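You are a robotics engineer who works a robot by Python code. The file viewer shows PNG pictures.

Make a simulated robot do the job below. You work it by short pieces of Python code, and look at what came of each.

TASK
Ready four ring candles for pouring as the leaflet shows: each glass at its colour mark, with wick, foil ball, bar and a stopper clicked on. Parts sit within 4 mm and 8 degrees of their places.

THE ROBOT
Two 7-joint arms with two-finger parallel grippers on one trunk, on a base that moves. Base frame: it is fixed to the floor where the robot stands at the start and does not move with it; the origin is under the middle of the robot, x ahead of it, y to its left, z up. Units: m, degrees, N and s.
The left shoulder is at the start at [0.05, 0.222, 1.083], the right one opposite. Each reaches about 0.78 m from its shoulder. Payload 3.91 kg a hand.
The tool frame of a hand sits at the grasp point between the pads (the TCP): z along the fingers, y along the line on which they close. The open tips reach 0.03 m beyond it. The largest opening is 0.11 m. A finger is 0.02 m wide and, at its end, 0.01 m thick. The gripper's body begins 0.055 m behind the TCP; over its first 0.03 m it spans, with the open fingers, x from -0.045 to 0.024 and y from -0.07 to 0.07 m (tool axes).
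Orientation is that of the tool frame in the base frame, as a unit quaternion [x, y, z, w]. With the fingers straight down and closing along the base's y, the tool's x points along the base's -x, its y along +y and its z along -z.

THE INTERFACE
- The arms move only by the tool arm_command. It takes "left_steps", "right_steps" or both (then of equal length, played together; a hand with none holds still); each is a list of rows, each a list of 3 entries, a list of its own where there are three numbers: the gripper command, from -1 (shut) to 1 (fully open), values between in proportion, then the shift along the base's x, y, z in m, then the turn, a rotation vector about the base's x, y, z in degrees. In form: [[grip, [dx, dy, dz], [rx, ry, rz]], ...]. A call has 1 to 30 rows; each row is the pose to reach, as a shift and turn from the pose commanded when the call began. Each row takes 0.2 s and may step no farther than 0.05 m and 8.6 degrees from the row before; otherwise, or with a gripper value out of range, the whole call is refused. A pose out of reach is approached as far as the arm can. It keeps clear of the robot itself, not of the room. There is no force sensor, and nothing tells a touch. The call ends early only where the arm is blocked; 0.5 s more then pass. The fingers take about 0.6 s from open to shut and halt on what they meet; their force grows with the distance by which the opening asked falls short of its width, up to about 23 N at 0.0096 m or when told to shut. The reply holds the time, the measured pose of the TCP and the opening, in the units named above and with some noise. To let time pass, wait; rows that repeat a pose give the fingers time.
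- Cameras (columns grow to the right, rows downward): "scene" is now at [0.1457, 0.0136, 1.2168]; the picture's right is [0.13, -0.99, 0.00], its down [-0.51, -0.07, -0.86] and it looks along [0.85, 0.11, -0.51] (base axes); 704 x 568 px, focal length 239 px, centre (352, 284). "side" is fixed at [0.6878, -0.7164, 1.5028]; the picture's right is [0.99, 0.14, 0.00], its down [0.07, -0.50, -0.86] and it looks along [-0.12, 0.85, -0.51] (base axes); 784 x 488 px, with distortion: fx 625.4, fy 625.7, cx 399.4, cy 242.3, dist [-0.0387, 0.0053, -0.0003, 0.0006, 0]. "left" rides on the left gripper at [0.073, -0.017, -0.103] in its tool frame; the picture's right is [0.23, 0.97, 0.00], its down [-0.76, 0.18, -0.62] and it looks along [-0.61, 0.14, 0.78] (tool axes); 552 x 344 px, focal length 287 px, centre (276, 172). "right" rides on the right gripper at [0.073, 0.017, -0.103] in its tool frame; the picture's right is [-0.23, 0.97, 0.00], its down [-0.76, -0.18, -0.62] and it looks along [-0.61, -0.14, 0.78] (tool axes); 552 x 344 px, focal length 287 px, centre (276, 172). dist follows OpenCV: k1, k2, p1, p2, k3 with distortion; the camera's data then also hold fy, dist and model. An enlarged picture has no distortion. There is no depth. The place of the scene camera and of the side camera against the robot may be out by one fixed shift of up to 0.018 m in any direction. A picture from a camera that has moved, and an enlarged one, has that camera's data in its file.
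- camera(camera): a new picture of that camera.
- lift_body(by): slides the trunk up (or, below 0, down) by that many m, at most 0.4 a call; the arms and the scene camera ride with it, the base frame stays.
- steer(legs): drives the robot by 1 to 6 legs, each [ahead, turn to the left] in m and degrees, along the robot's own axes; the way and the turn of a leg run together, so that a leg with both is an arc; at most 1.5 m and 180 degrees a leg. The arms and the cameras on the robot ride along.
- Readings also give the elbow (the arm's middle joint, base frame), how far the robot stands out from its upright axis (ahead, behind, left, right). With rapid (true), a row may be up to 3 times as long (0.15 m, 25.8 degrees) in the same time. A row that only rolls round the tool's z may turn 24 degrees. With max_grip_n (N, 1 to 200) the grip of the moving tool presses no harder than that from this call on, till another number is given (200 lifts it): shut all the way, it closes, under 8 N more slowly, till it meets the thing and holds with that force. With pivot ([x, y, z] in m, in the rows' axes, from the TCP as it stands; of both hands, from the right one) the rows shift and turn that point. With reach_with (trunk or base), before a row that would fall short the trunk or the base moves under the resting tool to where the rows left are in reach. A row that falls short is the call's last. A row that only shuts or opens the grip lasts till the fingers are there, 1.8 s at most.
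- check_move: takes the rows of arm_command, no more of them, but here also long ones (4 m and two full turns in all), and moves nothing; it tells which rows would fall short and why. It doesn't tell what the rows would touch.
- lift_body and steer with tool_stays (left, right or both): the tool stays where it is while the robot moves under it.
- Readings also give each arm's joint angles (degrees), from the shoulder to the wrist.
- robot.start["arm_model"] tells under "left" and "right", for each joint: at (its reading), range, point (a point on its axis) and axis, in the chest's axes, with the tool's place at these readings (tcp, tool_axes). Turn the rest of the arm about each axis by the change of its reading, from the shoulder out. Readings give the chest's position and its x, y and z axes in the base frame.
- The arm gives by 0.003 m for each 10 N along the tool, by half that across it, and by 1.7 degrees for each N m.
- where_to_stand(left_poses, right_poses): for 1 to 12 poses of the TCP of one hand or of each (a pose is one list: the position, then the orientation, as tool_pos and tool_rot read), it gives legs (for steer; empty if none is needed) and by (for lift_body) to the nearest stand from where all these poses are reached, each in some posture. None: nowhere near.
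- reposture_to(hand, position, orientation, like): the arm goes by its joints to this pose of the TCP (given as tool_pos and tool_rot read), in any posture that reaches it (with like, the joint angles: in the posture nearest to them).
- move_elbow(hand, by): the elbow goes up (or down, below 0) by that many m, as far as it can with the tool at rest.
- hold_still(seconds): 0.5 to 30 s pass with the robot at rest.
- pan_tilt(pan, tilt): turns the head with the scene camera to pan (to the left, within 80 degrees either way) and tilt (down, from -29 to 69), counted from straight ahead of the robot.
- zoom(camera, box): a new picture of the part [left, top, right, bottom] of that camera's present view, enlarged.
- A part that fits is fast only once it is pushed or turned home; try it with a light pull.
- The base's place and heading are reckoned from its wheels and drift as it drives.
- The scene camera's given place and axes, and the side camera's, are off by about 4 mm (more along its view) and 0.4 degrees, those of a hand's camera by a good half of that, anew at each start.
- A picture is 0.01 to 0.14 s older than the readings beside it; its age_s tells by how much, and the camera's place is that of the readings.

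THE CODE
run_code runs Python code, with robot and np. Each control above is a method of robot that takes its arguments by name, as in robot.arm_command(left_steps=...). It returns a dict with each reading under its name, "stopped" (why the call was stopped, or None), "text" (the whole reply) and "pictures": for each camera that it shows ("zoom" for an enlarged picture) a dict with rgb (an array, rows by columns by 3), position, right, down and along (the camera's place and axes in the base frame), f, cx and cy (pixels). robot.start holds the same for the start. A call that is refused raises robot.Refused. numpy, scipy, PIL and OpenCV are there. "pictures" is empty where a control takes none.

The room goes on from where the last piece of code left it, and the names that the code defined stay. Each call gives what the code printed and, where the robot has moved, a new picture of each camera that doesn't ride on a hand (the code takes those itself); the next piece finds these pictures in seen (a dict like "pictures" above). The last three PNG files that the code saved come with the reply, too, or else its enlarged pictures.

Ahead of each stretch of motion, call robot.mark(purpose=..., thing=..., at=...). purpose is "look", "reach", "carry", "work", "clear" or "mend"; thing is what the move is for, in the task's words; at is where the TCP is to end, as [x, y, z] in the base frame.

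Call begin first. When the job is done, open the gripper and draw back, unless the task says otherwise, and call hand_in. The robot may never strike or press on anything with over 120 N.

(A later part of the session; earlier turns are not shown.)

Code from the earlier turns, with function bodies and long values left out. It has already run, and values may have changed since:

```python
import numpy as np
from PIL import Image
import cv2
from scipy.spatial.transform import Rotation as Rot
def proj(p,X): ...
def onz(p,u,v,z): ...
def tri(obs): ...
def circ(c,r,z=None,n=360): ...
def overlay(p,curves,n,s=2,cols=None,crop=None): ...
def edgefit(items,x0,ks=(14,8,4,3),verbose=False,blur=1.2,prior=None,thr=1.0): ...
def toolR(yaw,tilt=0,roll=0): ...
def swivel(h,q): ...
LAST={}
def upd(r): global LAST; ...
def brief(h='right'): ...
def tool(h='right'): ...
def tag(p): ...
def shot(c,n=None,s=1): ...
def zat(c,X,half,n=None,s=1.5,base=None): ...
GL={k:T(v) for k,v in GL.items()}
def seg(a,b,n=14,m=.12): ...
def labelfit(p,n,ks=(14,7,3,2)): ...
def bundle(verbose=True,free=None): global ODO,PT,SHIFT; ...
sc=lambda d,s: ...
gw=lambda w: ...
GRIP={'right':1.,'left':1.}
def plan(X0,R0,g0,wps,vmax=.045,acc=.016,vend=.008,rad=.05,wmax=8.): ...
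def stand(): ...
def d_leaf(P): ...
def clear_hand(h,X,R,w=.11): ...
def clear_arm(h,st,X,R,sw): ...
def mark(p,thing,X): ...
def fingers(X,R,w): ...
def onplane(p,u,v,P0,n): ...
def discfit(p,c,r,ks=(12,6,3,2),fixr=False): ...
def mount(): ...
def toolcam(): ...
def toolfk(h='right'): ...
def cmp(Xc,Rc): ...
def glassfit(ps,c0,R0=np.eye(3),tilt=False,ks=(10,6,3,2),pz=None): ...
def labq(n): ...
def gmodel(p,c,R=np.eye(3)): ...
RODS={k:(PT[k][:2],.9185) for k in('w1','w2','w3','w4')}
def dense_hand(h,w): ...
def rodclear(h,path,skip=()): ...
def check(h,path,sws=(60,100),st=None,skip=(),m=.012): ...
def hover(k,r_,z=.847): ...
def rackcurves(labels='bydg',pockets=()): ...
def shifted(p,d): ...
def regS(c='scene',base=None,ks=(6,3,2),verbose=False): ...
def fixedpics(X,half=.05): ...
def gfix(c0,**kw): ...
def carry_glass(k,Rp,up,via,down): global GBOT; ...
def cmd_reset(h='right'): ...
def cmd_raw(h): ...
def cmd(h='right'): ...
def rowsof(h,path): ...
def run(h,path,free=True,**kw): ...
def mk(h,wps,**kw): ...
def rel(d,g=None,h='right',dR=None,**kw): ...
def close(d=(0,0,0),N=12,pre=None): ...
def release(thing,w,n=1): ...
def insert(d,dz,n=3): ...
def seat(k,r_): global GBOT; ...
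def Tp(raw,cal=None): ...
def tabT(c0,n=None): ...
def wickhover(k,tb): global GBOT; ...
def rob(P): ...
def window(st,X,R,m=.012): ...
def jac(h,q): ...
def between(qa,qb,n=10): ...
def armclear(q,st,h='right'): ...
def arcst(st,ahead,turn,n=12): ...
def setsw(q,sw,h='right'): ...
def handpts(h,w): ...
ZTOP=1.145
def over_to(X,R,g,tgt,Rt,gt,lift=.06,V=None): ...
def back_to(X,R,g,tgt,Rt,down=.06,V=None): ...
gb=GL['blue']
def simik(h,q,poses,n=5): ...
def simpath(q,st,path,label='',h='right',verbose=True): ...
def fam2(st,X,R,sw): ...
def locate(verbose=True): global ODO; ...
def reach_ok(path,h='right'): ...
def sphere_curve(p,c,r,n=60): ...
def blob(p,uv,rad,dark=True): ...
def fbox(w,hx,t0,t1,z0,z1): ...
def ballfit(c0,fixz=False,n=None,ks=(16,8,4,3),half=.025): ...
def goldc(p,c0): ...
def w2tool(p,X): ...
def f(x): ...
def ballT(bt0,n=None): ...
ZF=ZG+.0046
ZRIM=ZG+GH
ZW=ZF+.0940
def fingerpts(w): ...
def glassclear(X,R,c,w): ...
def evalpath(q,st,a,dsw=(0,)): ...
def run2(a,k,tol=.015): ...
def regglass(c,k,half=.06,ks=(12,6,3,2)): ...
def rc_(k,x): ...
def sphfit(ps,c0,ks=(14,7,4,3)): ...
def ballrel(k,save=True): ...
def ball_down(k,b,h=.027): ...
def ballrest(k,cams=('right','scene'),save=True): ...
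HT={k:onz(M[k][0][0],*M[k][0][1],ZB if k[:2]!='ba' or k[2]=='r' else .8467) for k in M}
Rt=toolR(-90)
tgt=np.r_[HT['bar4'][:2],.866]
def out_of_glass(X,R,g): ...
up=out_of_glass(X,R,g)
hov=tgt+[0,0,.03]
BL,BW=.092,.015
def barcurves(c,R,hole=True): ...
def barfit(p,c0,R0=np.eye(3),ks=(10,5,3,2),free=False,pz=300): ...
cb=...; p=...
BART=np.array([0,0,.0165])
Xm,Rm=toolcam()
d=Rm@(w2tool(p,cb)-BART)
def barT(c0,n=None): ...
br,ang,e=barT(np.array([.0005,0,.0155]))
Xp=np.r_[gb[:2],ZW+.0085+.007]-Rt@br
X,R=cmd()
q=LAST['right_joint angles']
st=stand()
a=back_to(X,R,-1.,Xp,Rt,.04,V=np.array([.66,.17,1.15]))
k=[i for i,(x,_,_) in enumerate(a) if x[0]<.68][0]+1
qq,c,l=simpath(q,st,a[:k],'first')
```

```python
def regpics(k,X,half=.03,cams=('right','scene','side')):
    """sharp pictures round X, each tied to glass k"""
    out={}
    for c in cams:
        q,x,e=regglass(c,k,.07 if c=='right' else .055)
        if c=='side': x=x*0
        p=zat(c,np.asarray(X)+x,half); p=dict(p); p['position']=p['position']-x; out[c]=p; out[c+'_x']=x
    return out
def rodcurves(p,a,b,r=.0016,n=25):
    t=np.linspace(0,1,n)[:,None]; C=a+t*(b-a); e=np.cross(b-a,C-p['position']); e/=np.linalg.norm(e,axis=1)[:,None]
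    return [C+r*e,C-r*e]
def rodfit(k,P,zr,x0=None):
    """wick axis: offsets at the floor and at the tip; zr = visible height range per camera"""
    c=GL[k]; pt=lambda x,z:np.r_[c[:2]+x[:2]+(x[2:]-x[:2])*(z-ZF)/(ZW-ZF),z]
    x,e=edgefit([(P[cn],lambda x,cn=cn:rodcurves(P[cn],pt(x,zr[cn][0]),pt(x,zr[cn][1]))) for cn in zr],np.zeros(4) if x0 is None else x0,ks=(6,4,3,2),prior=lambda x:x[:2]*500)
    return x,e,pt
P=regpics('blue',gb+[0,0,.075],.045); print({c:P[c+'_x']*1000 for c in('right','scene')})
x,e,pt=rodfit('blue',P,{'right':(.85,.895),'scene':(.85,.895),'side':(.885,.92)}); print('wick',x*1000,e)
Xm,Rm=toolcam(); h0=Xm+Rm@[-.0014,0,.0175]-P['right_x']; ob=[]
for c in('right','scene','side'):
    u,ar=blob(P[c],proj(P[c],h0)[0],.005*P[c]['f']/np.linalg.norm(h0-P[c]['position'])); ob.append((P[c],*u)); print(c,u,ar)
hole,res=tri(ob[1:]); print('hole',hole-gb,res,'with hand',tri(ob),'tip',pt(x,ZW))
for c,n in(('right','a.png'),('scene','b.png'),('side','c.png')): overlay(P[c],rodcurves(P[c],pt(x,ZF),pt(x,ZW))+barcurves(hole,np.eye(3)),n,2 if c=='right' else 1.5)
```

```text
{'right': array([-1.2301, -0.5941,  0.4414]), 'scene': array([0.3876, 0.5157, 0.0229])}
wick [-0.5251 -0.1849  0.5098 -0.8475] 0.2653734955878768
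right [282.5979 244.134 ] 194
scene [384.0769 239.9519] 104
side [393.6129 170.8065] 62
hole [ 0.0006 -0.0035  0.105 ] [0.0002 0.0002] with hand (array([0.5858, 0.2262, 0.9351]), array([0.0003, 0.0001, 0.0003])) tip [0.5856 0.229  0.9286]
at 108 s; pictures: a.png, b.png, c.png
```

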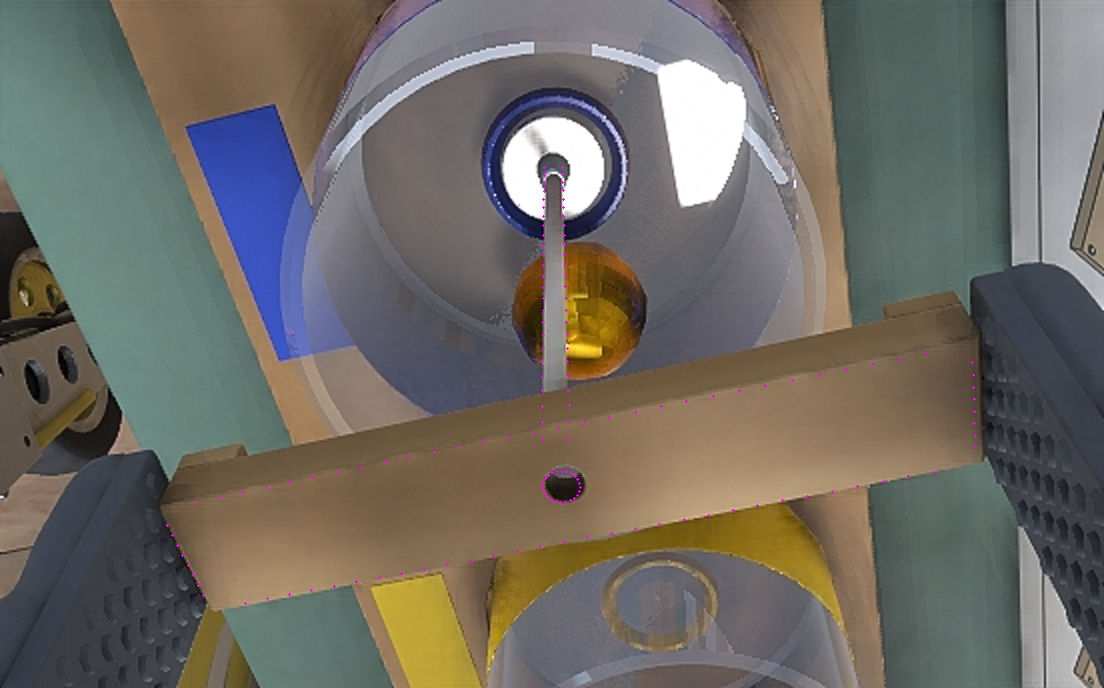

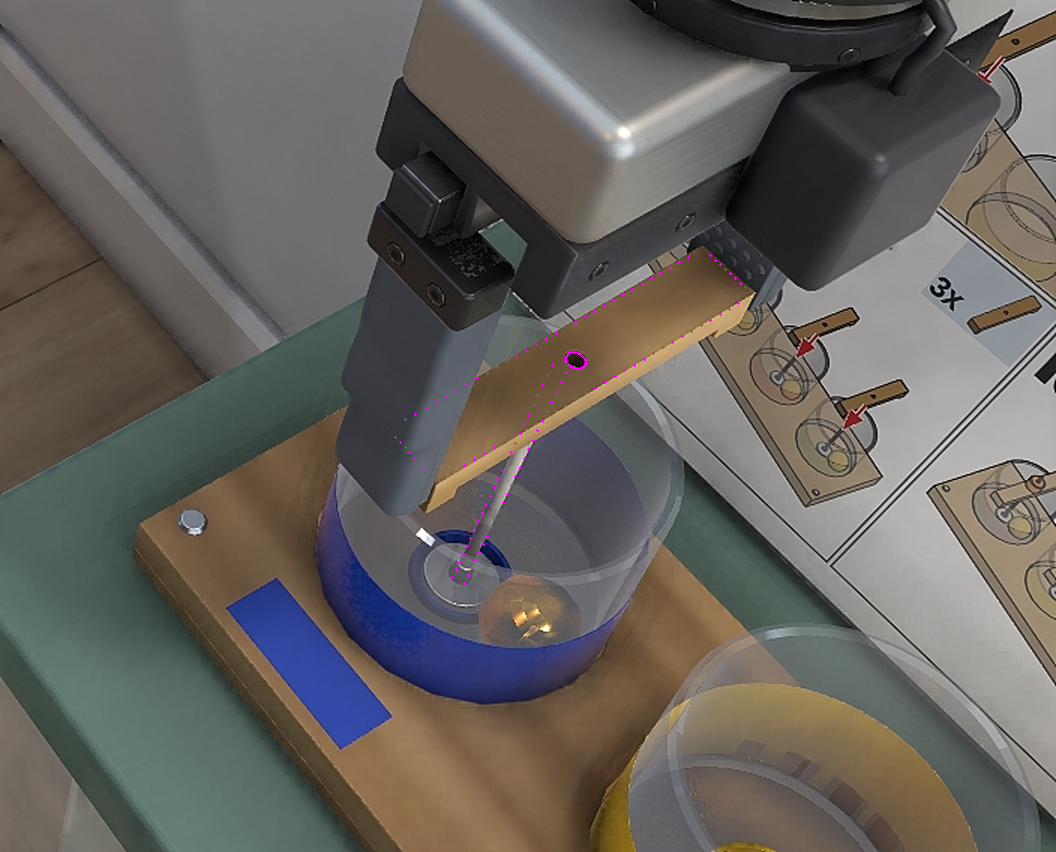

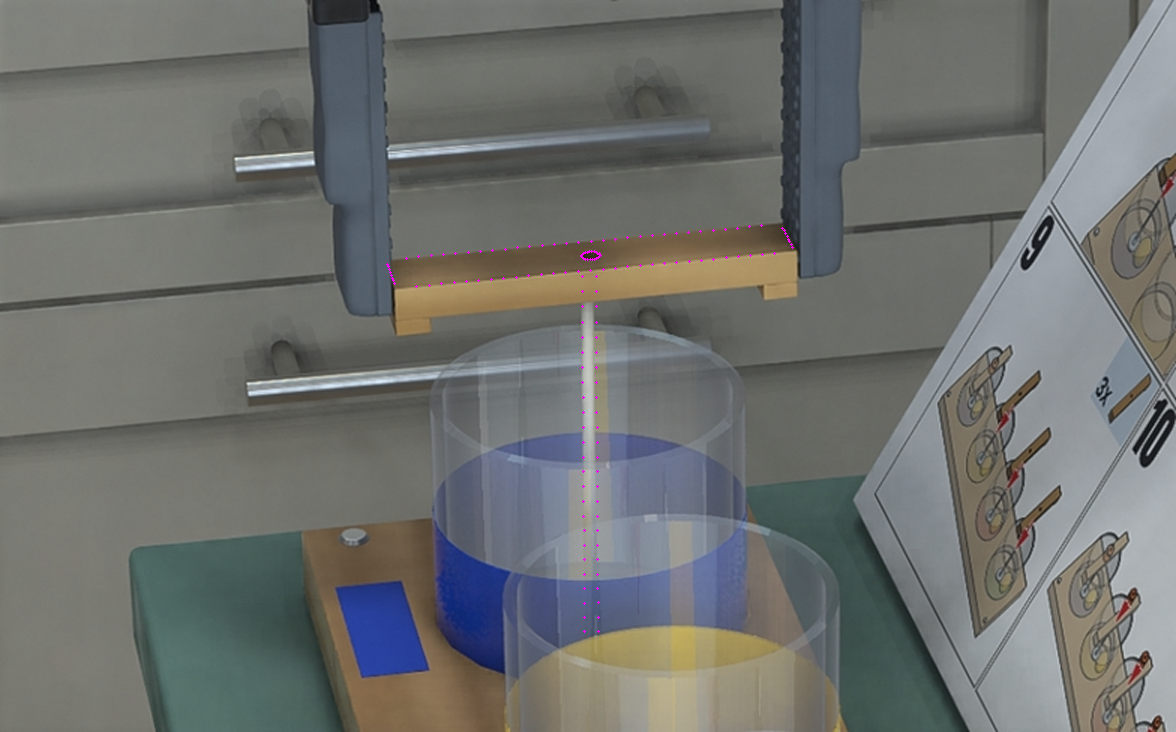

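```python
def holepos(k,h0,half=.045):
    P=regpics(k,GL[k]+[0,0,.075],half); ob=[]
    for c in('right','scene','side'):
        u,ar=blob(P[c],proj(P[c],h0)[0],.005*P[c]['f']/np.linalg.norm(h0-P[c]['position'])); ob.append((P[c],*u))
    return tri(ob),P
d=np.r_[gb[:2]-hole[:2]+[-.0002,0],-.002]; X,R=cmd()
run('right',[(X+d*[.6,.6,0],R,-1.),(X+d,R,-1.)]); brief()
(hole,res),P=holepos('blue',hole+d); print('hole',(hole-gb)*1000,res)
x,e,pt=rodfit('blue',P,{'right':(.85,.895),'scene':(.85,.895),'side':(.885,.918)}); print('wick',x*1000,e)
for c,n in(('right','a.png'),('side','c.png')): overlay(P[c],rodcurves(P[c],pt(x,ZF),pt(x,ZW))+barcurves(hole,np.eye(3)),n,2 if c=='right' else 1.5)
```

```text
t 108.2 stop None right X [0.5844 0.2297 0.9538] grip 0.0935 q [26.3, 88.2, -47.7, 136.8, -106.9, 76.7, 48.5] sw 83 elb [0.7819 0.0308 1.2174] chest z 1.2312
hole [ -0.0123   0.0485 103.7862] [0.0002 0.0001 0.0002]
wick [-0.5489 -0.1517 -0.0119  0.9133] 0.28862088778391426
at 108 s; pictures: scene, side, a.png, c.png
```

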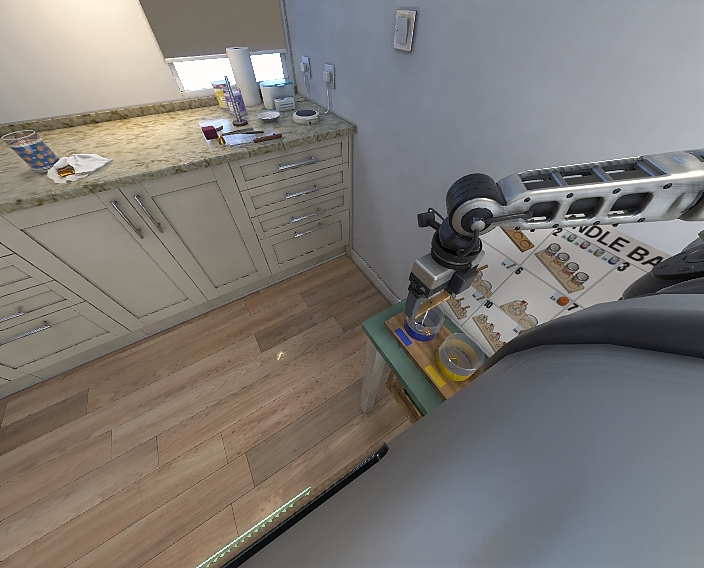

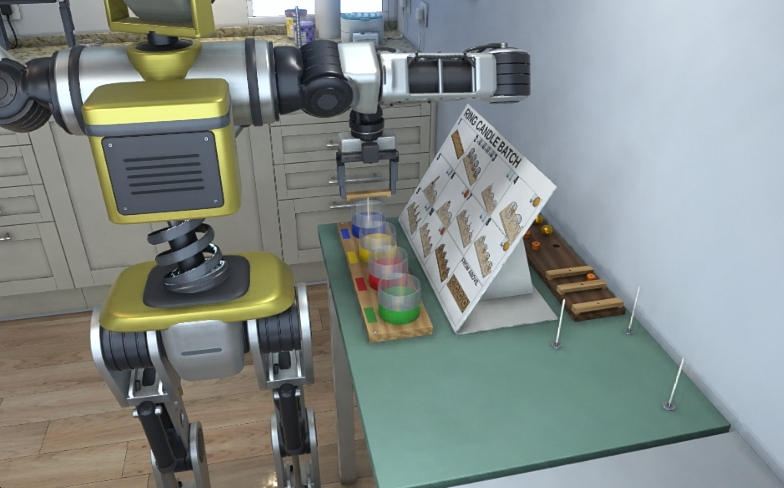

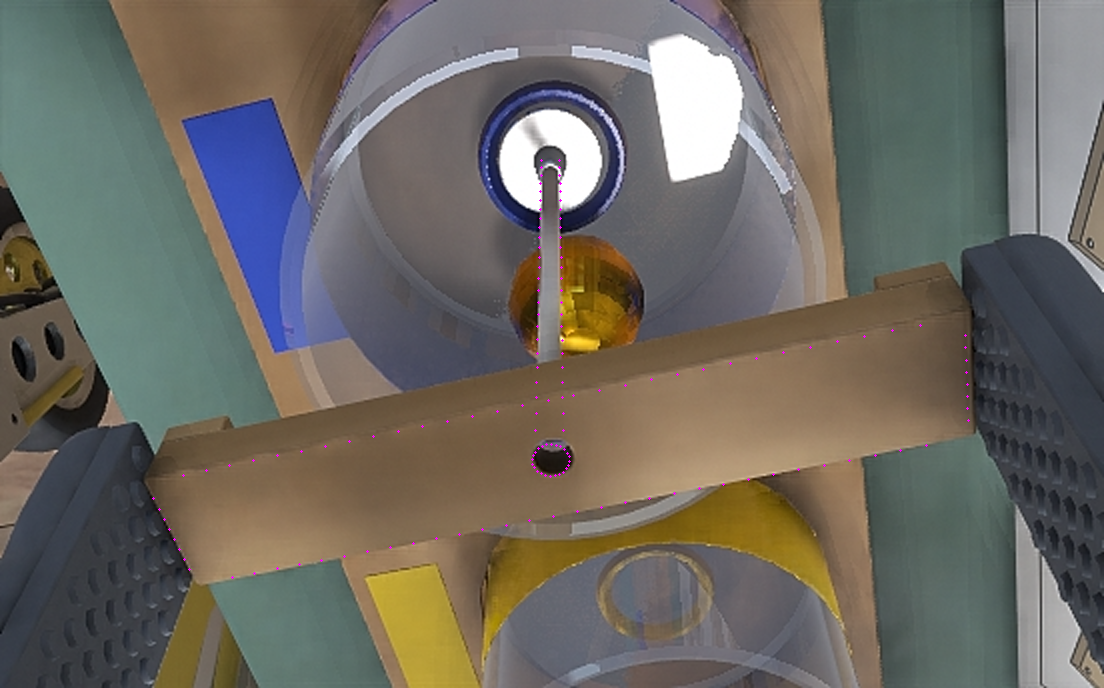

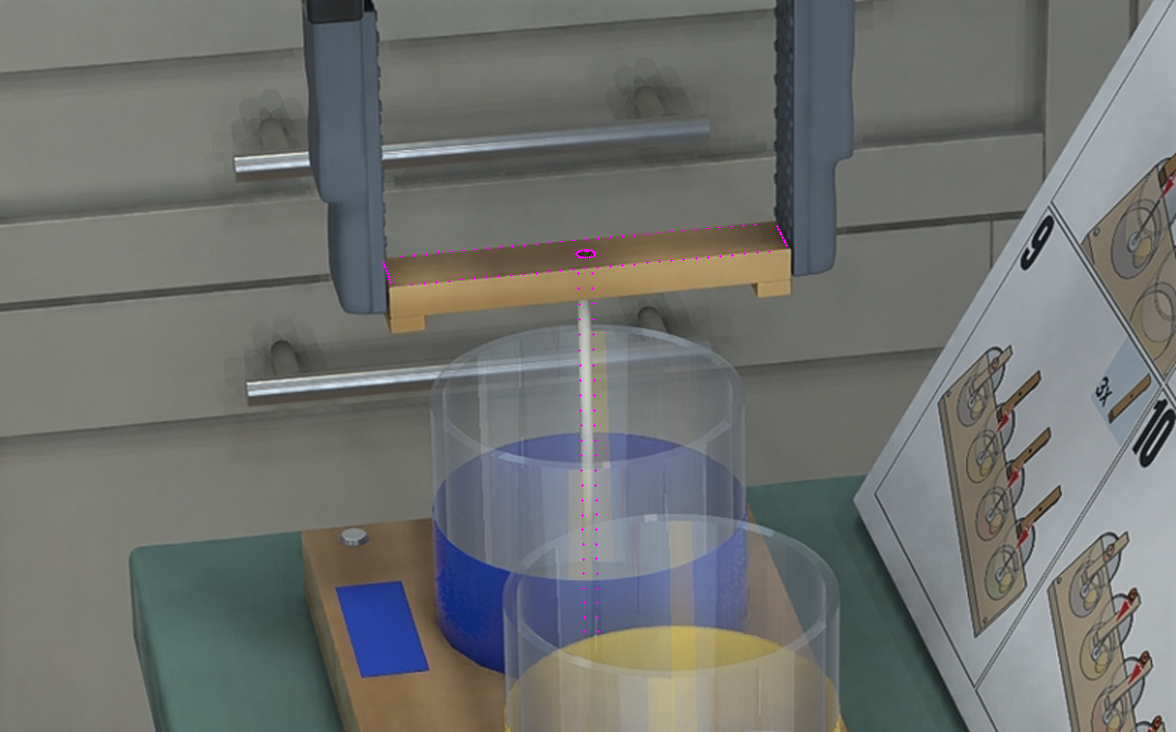

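```python
p0=zat('side',gb+[0,0,.045],.06); print('tip earlier',onplane(p0,581/1.5,157/1.5,gb,np.array([0,1.,0])))
p1=zat('side',gb+[0,0,.095],.02); im=cv2.resize(p1['rgb'][150:340,280:510],None,fx=5,fy=5,interpolation=cv2.INTER_CUBIC)
for z in(.915,.92,.925,.9286):
    u,v=(proj(p1,[gb[0],gb[1],z])[0]-[280,150])*5; cv2.circle(im,(int(u),int(v)),3,(255,0,255),-1)
Image.fromarray(im).save('a.png')
zat('right',hole,.012,'b.png',2);
```

```text
tip earlier [0.5843 0.2298 0.9297]
at 108 s; pictures: a.png, b.png
```

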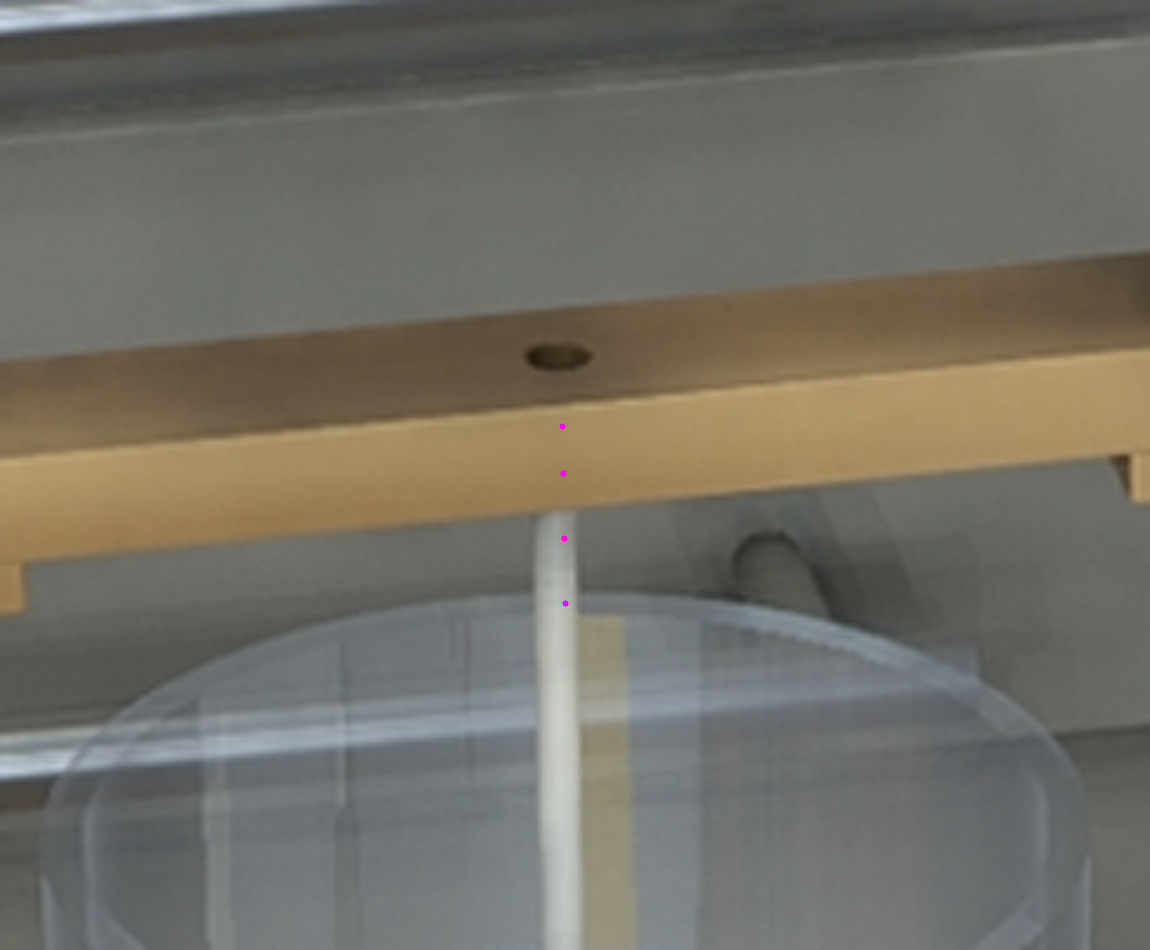

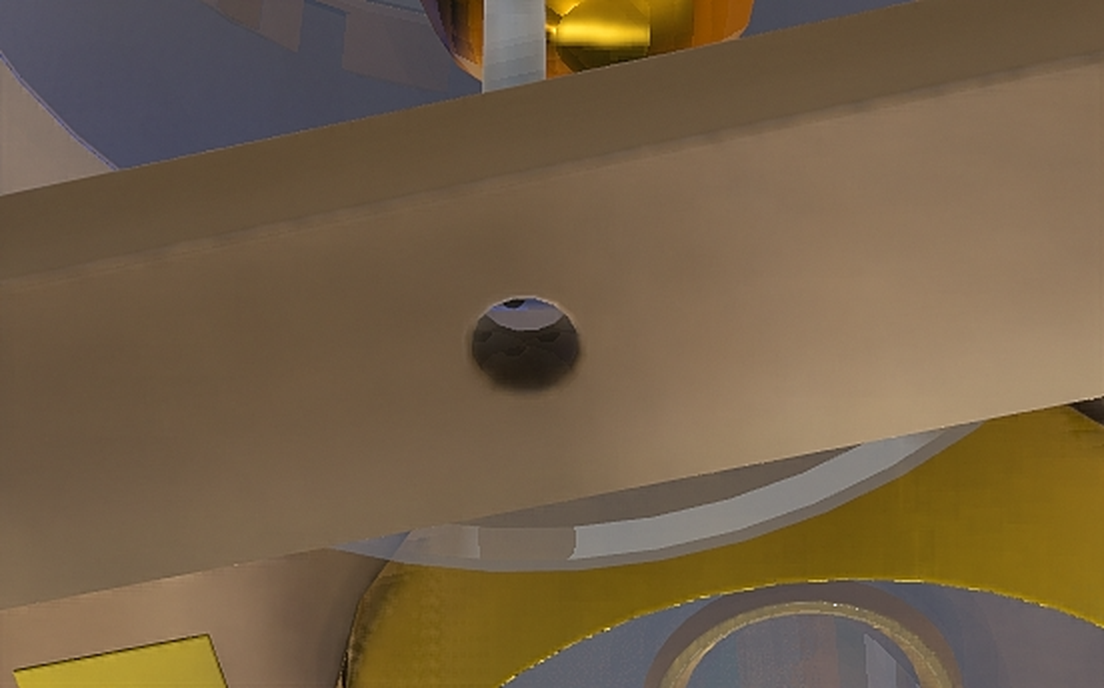

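```python
ZW=.9295
d=np.array([-.0003,0,ZRIM+.0085-hole[2]]); z0=tool()[0][2]
a=rel(d,vmax=.007,acc=.003,vend=.003); simpath(LAST['right_joint angles'],stand(),a,'down')
run('right',a,free=False); brief(); print('sank',tool()[0][2]-z0,d)
def barpose(k,zt,half=.045,names=('a.png','b.png','c.png')):
    P=regpics(k,GL[k]+[0,0,.075],half); c0=np.r_[GL[k][:2],zt]
    mkR=lambda x:Rot.from_rotvec(x[3:]).as_matrix()
    x,e=edgefit([(P[c],lambda x:barcurves(x[:3],mkR(x),False)) for c in('right','scene','side')],np.r_[c0,0,0,0],ks=(10,5,3,2),prior=lambda x:x[3:]*[200,20,20])
    print('bar',(x[:3]-GL[k])*1000,np.degrees(x[3:]),e)
    for c,n in zip(('right','scene','side'),names):
        if n: overlay(P[c],barcurves(x[:3],mkR(x)),n,2 if c=='right' else 1.5)
    return x
barpose('blue',ZRIM+.0085);
```

```text
down       n6 arm 0.046(r5) 0.172 hand 0.080 0.367 lim 7(J4 r0) sing 2 err 0.000 sw 82..83 end 82 [  24.   86.  -50.  135. -112.   74.   49.]
t 109.7 stop None right X [0.5829 0.2304 0.9269] grip 0.0935 q [23.6, 85.4, -50.1, 134.4, -112.1, 74.4, 48.9] sw 82 elb [0.7804 0.0312 1.199 ] chest z 1.2312
sank -0.026900000000000035 [-0.0003  0.     -0.028 ]
bar [-0.9053  0.6991 76.4558] [-0.0692 -0.0783  0.3828] 0.34626756938349346
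at 110 s; pictures: scene, side, a.png, b.png, c.png
```

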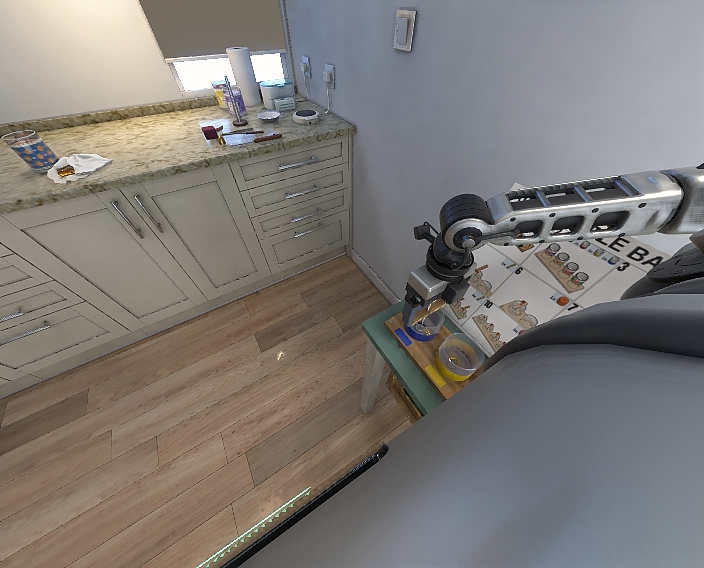

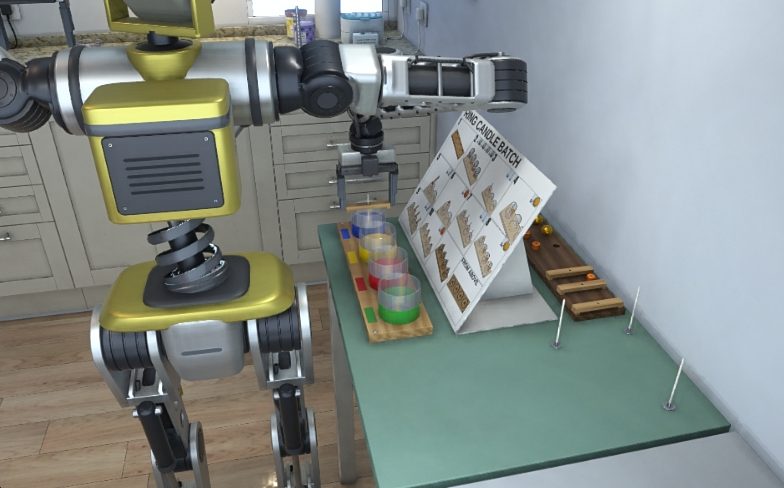

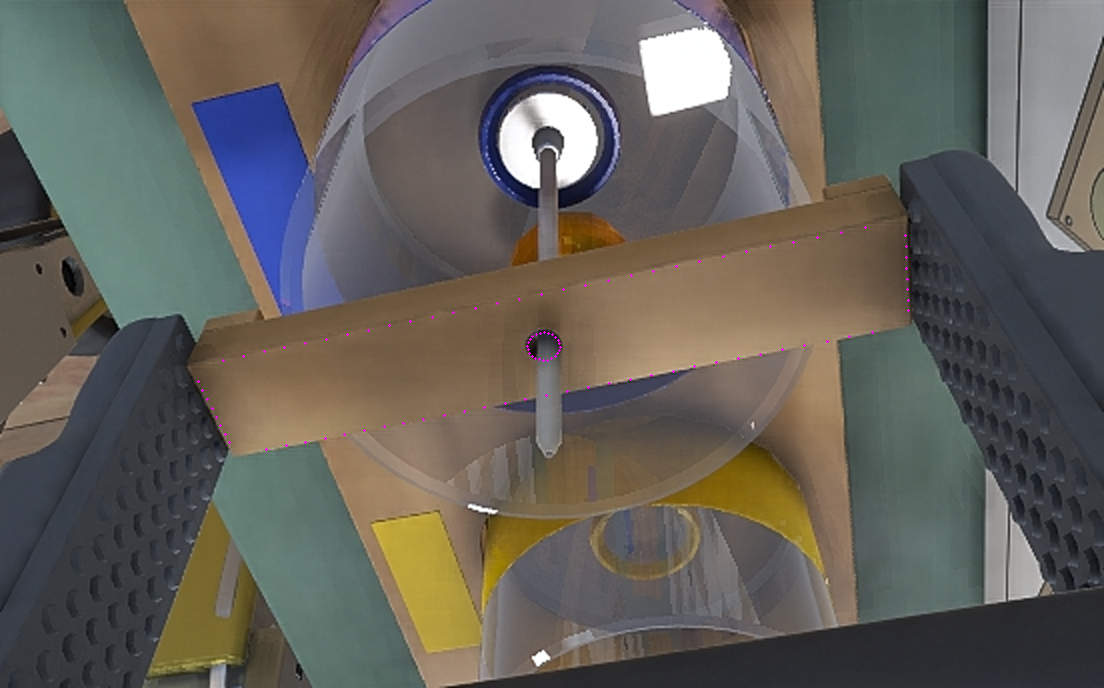

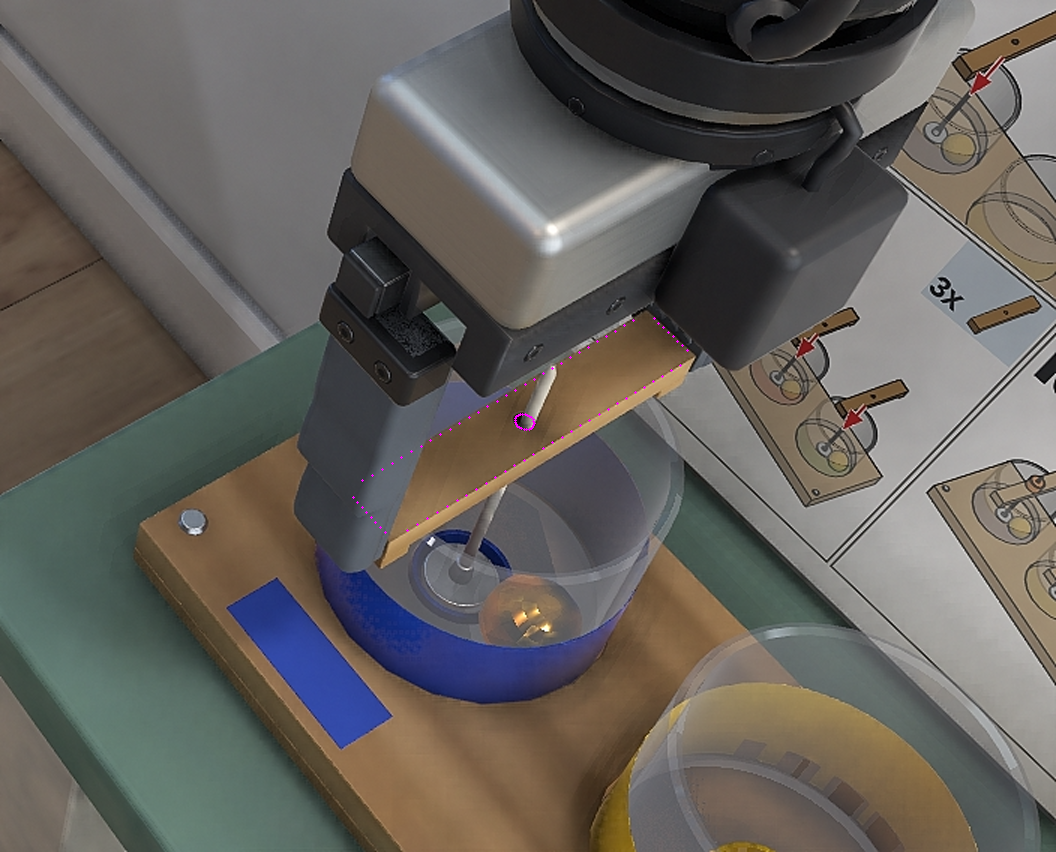

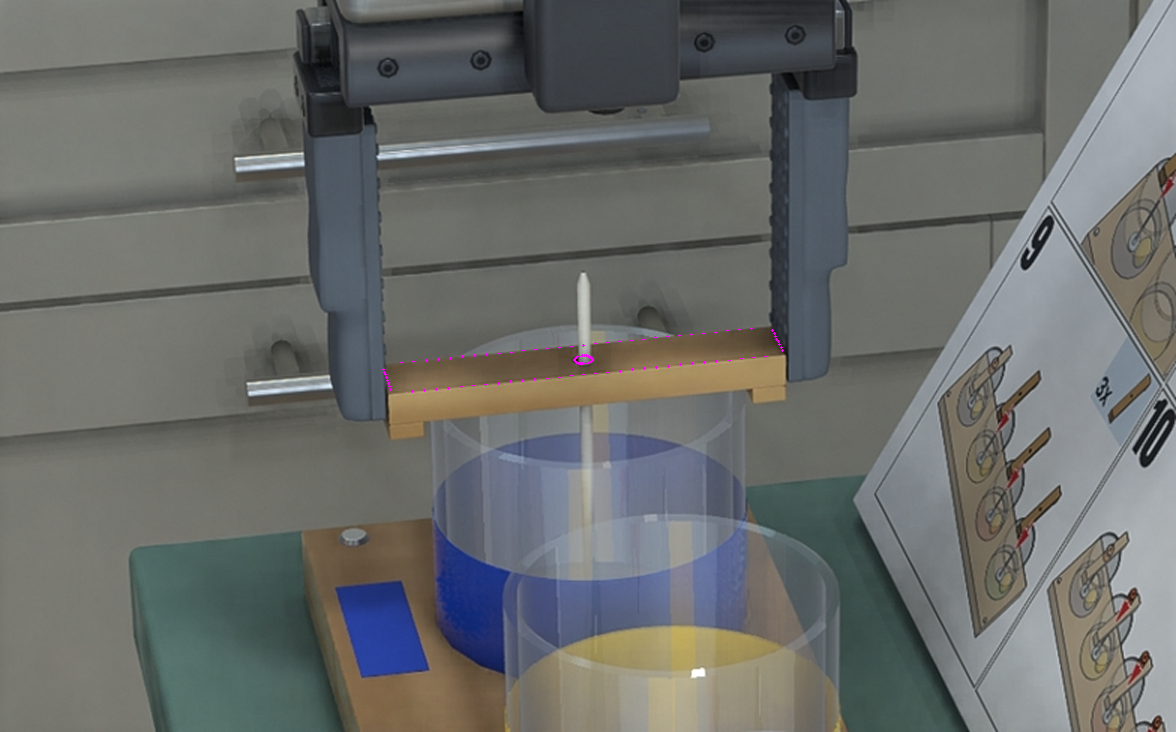

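```python
release('bar',.104); brief()
X,R=cmd(); st=stand(); q=LAST['right_joint angles']; g=GRIP['right']
tgt=np.r_[HT['st1'][:2],.864]; top=np.array([tgt[0]+.01,tgt[1],ZTOP+.005])
a=plan(X,R,g,[(X+[0,0,.05],R,g,.03),(np.array([.68,.165,1.14]),Rt,gw(.06),.1),(top,Rt,gw(.032))],vend=.012)
qq,c,l=simpath(q,st,a,'to top'); print(np.round(evalpath(q,st,a,(-4,4)),3).tolist())
b=plan(*a[-1],[(tgt+[0,0,.1],None,None),(tgt,None,None)])
for sw in(None,60,50,40,30):
    q2=qq if sw is None else setsw(qq,sw); print(sw,np.round(q2),armclear(q2,st)[2]); q3,*_=simpath(q2,st,b,'down')
    simpath(q3,st,back_to(*b[-1],[*gb[:2],.965],toolR(-90),.03,V=np.array([.66,.17,1.15])),'back')
```

```text
t 110.3 stop None right X [0.583  0.2298 0.9258] grip 0.1043 q [23.5, 85.3, -50.2, 134.4, -112.3, 74.3, 48.9] sw 82 elb [0.7804 0.0312 1.199 ] chest z 1.2312
to top     n13 arm 0.054(r0) 0.055 hand 0.029 0.028 lim 3(J4 r3) sing 1 err 0.000 sw 70..82 end 73 [ 53. 127. -62.  85. -68.  89. -39.]
[[0.055, 0.882, 2.784, 0.0, 107.243, 91.602, 117.559], [0.044, 2.345, 3.2, 0.0, 64.844, 45.097, 129.783]]
None [ 53. 127. -62.  85. -68.  89. -39.] [ 0.7277 -0.1165  1.3382]
down       n9 arm 0.009(r8) 0.056 hand 0.024 0.029 lim 20(J2 r0) sing 17 err 0.000 sw 44..72 end 44 [  60.  107. -111.   81.  -68.   44.  -38.]
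back       n19 arm 0.017(r0) 0.065 hand 0.023 0.038 lim 3(J4 r14) sing 0 err 0.000 sw 46..83 end 83 [  19.   90.  -38.  138. -105.   77.   48.]
60 [ 41. 131. -63.  85. -58.  81. -43.] [ 0.7157 -0.1018  1.3754]
down       n9 arm 0.013(r8) 0.056 hand 0.024 0.029 lim 16(J2 r0) sing 15 err 0.000 sw 37..59 end 37 [  45.  105. -102.   81.  -61.   40.  -41.]
back       n19 arm 0.020(r0) 0.065 hand 0.023 0.038 lim 3(J4 r14) sing 18 err 0.000 sw 39..59 end 45 [-27. 124.  -7. 138. -96.  43.  55.]
50 [ 32. 134. -64.  85. -50.  75. -47.] [ 0.7064 -0.085   1.4007]
down       n9 arm 0.014(r8) 0.056 hand 0.024 0.029 lim 14(J2 r0) sing 15 err 0.000 sw 32..49 end 32 [ 34. 105. -94.  81. -55.  37. -44.]
back       n19 arm 0.022(r0) 0.065 hand 0.023 0.038 lim 0(J2 r11) sing 17 err 0.000 sw 23..50 end 23 [-32. 144. -12. 138. -90.  22.  57.]
40 [ 24. 137. -65.  85. -42.  70. -52.] [ 0.697  -0.0638  1.4225]
down       n9 arm 0.016(r8) 0.056 hand 0.024 0.029 lim 11(J2 r0) sing 15 err 0.000 sw 27..39 end 27 [ 21. 105. -86.  81. -49.  34. -47.]
back       n19 arm 0.024(r0) 0.065 hand 0.023 0.038 lim 0(J2 r11) sing 18 err 0.000 sw 23..50 end 23 [-32. 144. -12. 138. -90.  22.  57.]
30 [ 16. 140. -67.  85. -32.  66. -58.] [ 0.6881 -0.039   1.4402]
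down       n9 arm 0.016(r8) 0.056 hand 0.024 0.029 lim 8(J2 r0) sing 15 err 0.000 sw 22..30 end 22 [  9. 105. -78.  81. -41.  32. -51.]
back       n19 arm 0.025(r0) 0.065 hand 0.023 0.038 lim 0(J2 r11) sing 18 err 0.000 sw 22..50 end 23 [-32. 144. -12. 138. -90.  22.  57.]
at 110 s; pictures: scene, side
```

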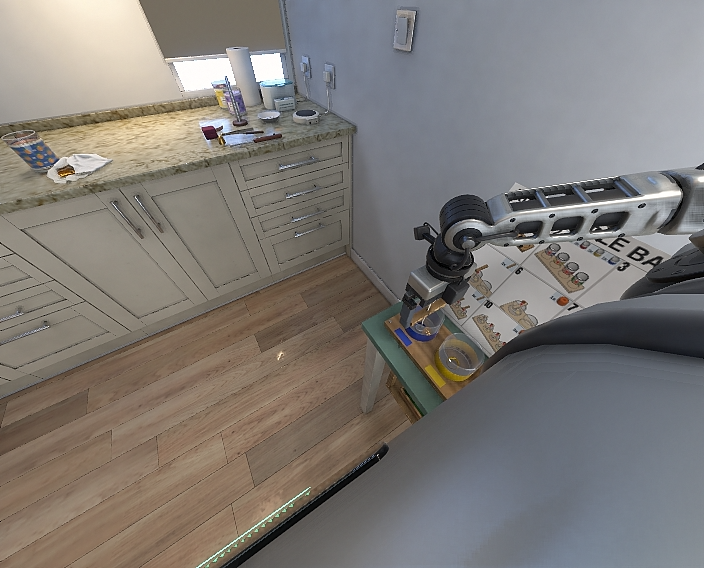

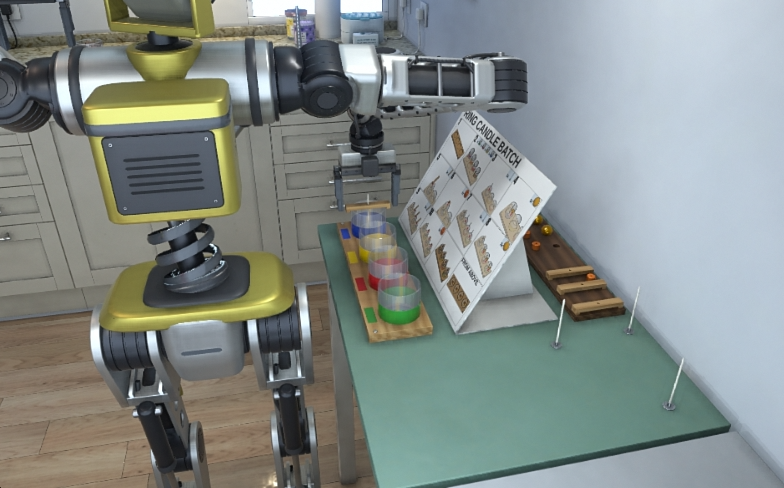

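```python
brief(); print(stand())
q=LAST['right_joint angles']; st=stand()
ok=check('right',a,sws=(),skip=())
r_=simpath(q,st,a,'to top')
ev=evalpath(q,st,a,(-4,-2,0,2,4)); print(np.round(ev,3))
print(RODS)
```

```text
t 110.3 stop None right X [0.583  0.2298 0.9258] grip 0.1043 q [23.5, 85.3, -50.2, 134.4, -112.3, 74.3, 48.9] sw 82 elb [0.7804 0.0312 1.199 ] chest z 1.2312
(np.float64(0.25966282513682926), np.float64(-0.028983354807248007), np.float64(88.69247489866851), np.float64(1.2307000000000001))
rows 13 hand leaf 0.029 wall 0.028 | {'w2': 0.347, 'w3': 0.335, 'w4': 0.485, 'blue': 0.048} | every row is in reach
to top     n13 arm 0.054(r0) 0.055 hand 0.029 0.028 lim 3(J4 r3) sing 1 err 0.000 sw 70..82 end 73 [ 53. 127. -62.  85. -68.  89. -39.]
[[  0.055   0.882   2.784   0.    107.243  91.602 117.559]
 [  0.055   0.955   3.204   0.     86.132  66.196 123.265]
 [  0.054   1.246   3.201   0.     72.852  52.639 127.31 ]
 [  0.049   1.712   3.2     0.     67.244  47.316 129.043]
 [  0.044   2.345   3.2     0.     64.844  45.097 129.783]]
{'w2': (array([ 0.8262, -0.1873]), 0.9185), 'w3': (array([ 0.965, -0.18 ]), 0.9185), 'w4': (array([ 0.9292, -0.355 ]), 0.9185), 'blue': (array([0.5851, 0.2298]), 0.929)}
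at 110 s; pictures: scene, side
```

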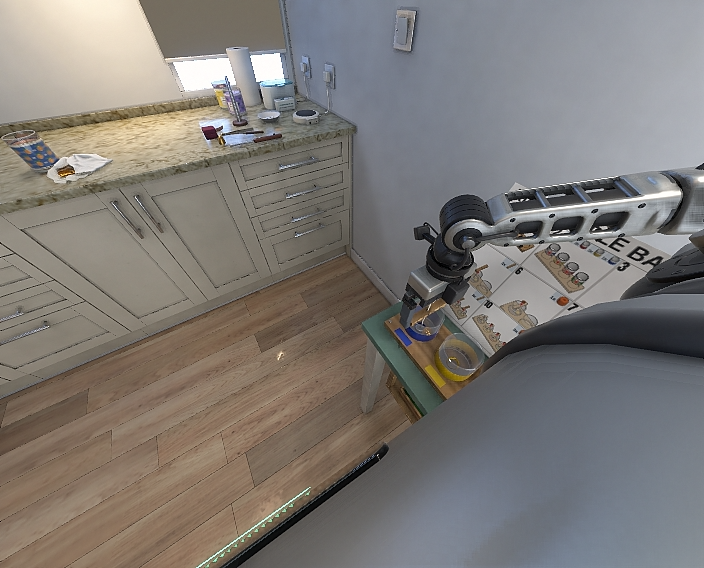

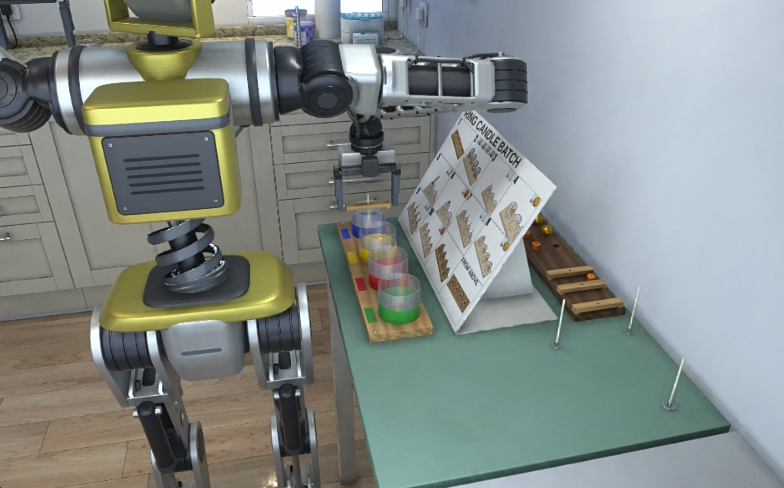

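```python
mark('reach','stopper',tgt)
ok=run('right',a); brief(); print(armclear(LAST['right_joint angles'],stand()))
q=LAST['right_joint angles']; st=stand()
b=mk('right',[(np.array([.9122,.0968,.93]),Rt,gw(.032))],vend=.01)
for sw in (swivel('right',q),60,55,50,45):
    q2=setsw(q,sw); print(sw, armclear(q2,st)); simpath(q2,st,mk('right',[(np.array([.9122,.0968,.93]),Rt,gw(.032),.04),(np.array(tgt),Rt,None)]),'down')
p=shot('right','a.png',2)
```

```text
t 113.6 stop None right X [0.923  0.0964 1.152 ] grip 0.0359 q [52.8, 126.8, -61.6, 84.4, -68.5, 89.4, -38.4] sw 74 elb [ 0.7298 -0.1177  1.337 ] chest z 1.2297
(np.float64(0.19089549262540545), np.float64(0.05434366515414983), array([ 0.7293, -0.1166,  1.3361]))
73.55401440422284 (np.float64(0.19089549262540545), np.float64(0.05434366515414983), array([ 0.7293, -0.1166,  1.3361]))
down       n9 arm 0.009(r8) 0.056 hand 0.025 0.029 lim 20(J2 r0) sing 17 err 0.000 sw 44..72 end 44 [  60.  107. -111.   81.  -68.   44.  -38.]
60 (np.float64(0.21498822839099854), np.float64(0.05434375628944514), array([ 0.7168, -0.1017,  1.3743]))
down       n9 arm 0.013(r8) 0.056 hand 0.025 0.029 lim 16(J2 r0) sing 15 err 0.000 sw 37..59 end 37 [  45.  105. -101.   81.  -61.   40.  -41.]
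55 (np.float64(0.21914723460903712), np.float64(0.054343662436481074), array([ 0.7121, -0.094 ,  1.3873]))
down       n9 arm 0.014(r8) 0.056 hand 0.025 0.029 lim 15(J2 r0) sing 15 err 0.000 sw 35..54 end 35 [ 39. 105. -97.  81. -58.  38. -42.]
50 (np.float64(0.22212426596073861), np.float64(0.05434356380471898), array([ 0.7073, -0.085 ,  1.3995]))
down       n9 arm 0.015(r8) 0.056 hand 0.025 0.029 lim 14(J2 r0) sing 15 err 0.000 sw 32..49 end 32 [ 33. 105. -93.  81. -55.  37. -43.]
45 (np.float64(0.2242146726858637), np.float64(0.05434346493428259), array([ 0.7025, -0.075 ,  1.4109]))
down       n9 arm 0.015(r8) 0.056 hand 0.025 0.029 lim 12(J2 r0) sing 15 err 0.000 sw 30..44 end 30 [ 27. 105. -89.  81. -52.  36. -45.]
at 114 s; pictures: scene, side, a.png
```

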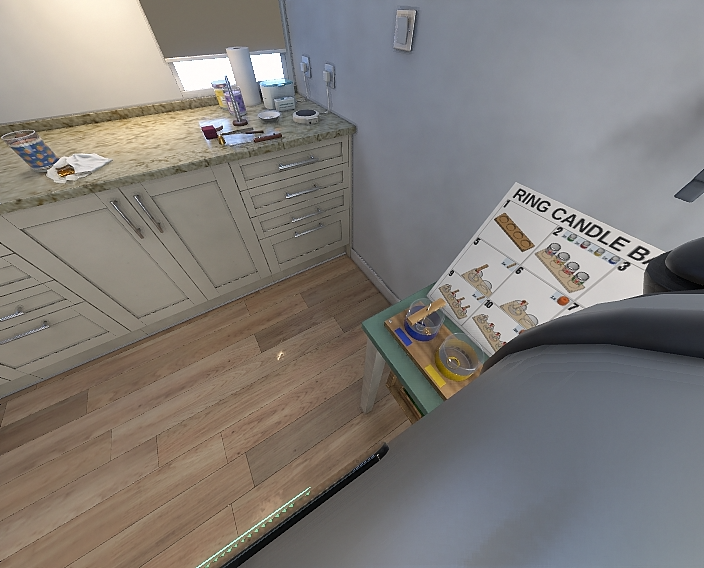

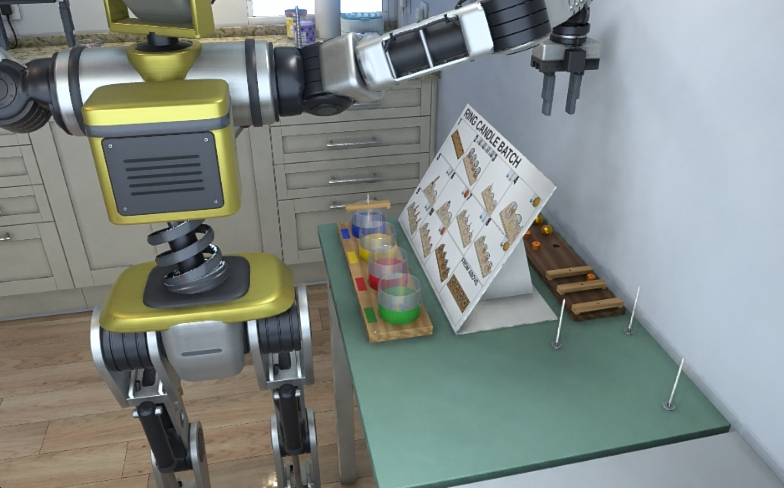

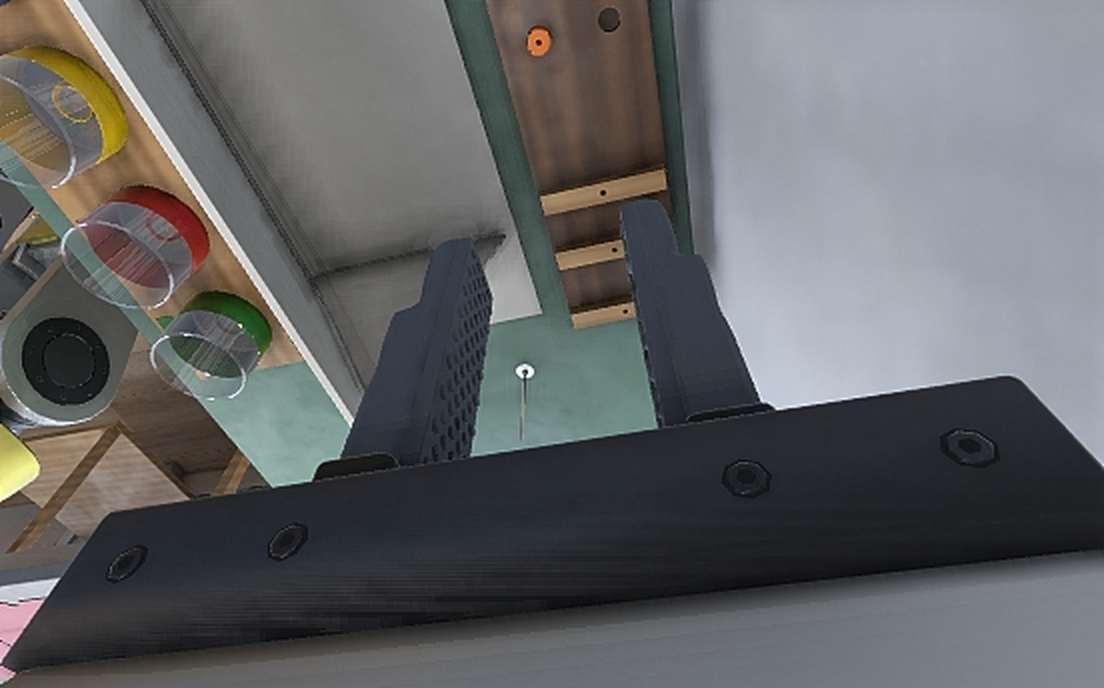

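```python
mark('reach','stopper',tgt)
upd(robot.move_elbow(hand='right',by=0.05)); brief()
q=LAST['right_joint angles']; st=stand()
b=mk('right',[(np.array([.9122,.0968,.96]),Rt,gw(.032),.04),(np.array([.9122,.0968,.895]),Rt,None)],vend=.008)
qq,cl,lim=simpath(q,st,b,'down')
if cl>.011 and check('right',b,sws=()):
    run('right',b); brief(); print(armclear(LAST['right_joint angles'],stand()))
    p=zat('right',np.array([.912,.097,.848]),.03,'a.png',2)
    shot('right','b.png',2)
```

```text
t 114.7 stop None right X [0.9231 0.0967 1.1516] grip 0.0321 q [36.9, 132.3, -62.4, 84.5, -55.2, 78.8, -43.9] sw 56 elb [ 0.7125 -0.0917  1.3839] chest z 1.2298
down       n8 arm 0.028(r7) 0.056 hand 0.024 0.029 lim 15(J2 r0) sing 20 err 0.000 sw 38..55 end 38 [ 40. 110. -94.  85. -61.  42. -40.]
rows 8 hand leaf 0.024 wall 0.029 | {'w2': 0.24, 'w3': 0.232, 'w4': 0.406, 'blue': 0.278} | every row is in reach
t 116.7 stop None right X [0.9113 0.0969 0.8947] grip 0.0321 q [38.3, 109.5, -93.2, 84.6, -60.0, 41.8, -40.3] sw 37 elb [ 0.7664 -0.0426  1.2907] chest z 1.2299
(np.float64(0.028043935531147507), np.float64(0.06508479193077392), array([ 0.7695, -0.0432,  1.2919]))
at 117 s; pictures: scene, side, a.png, b.png
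```

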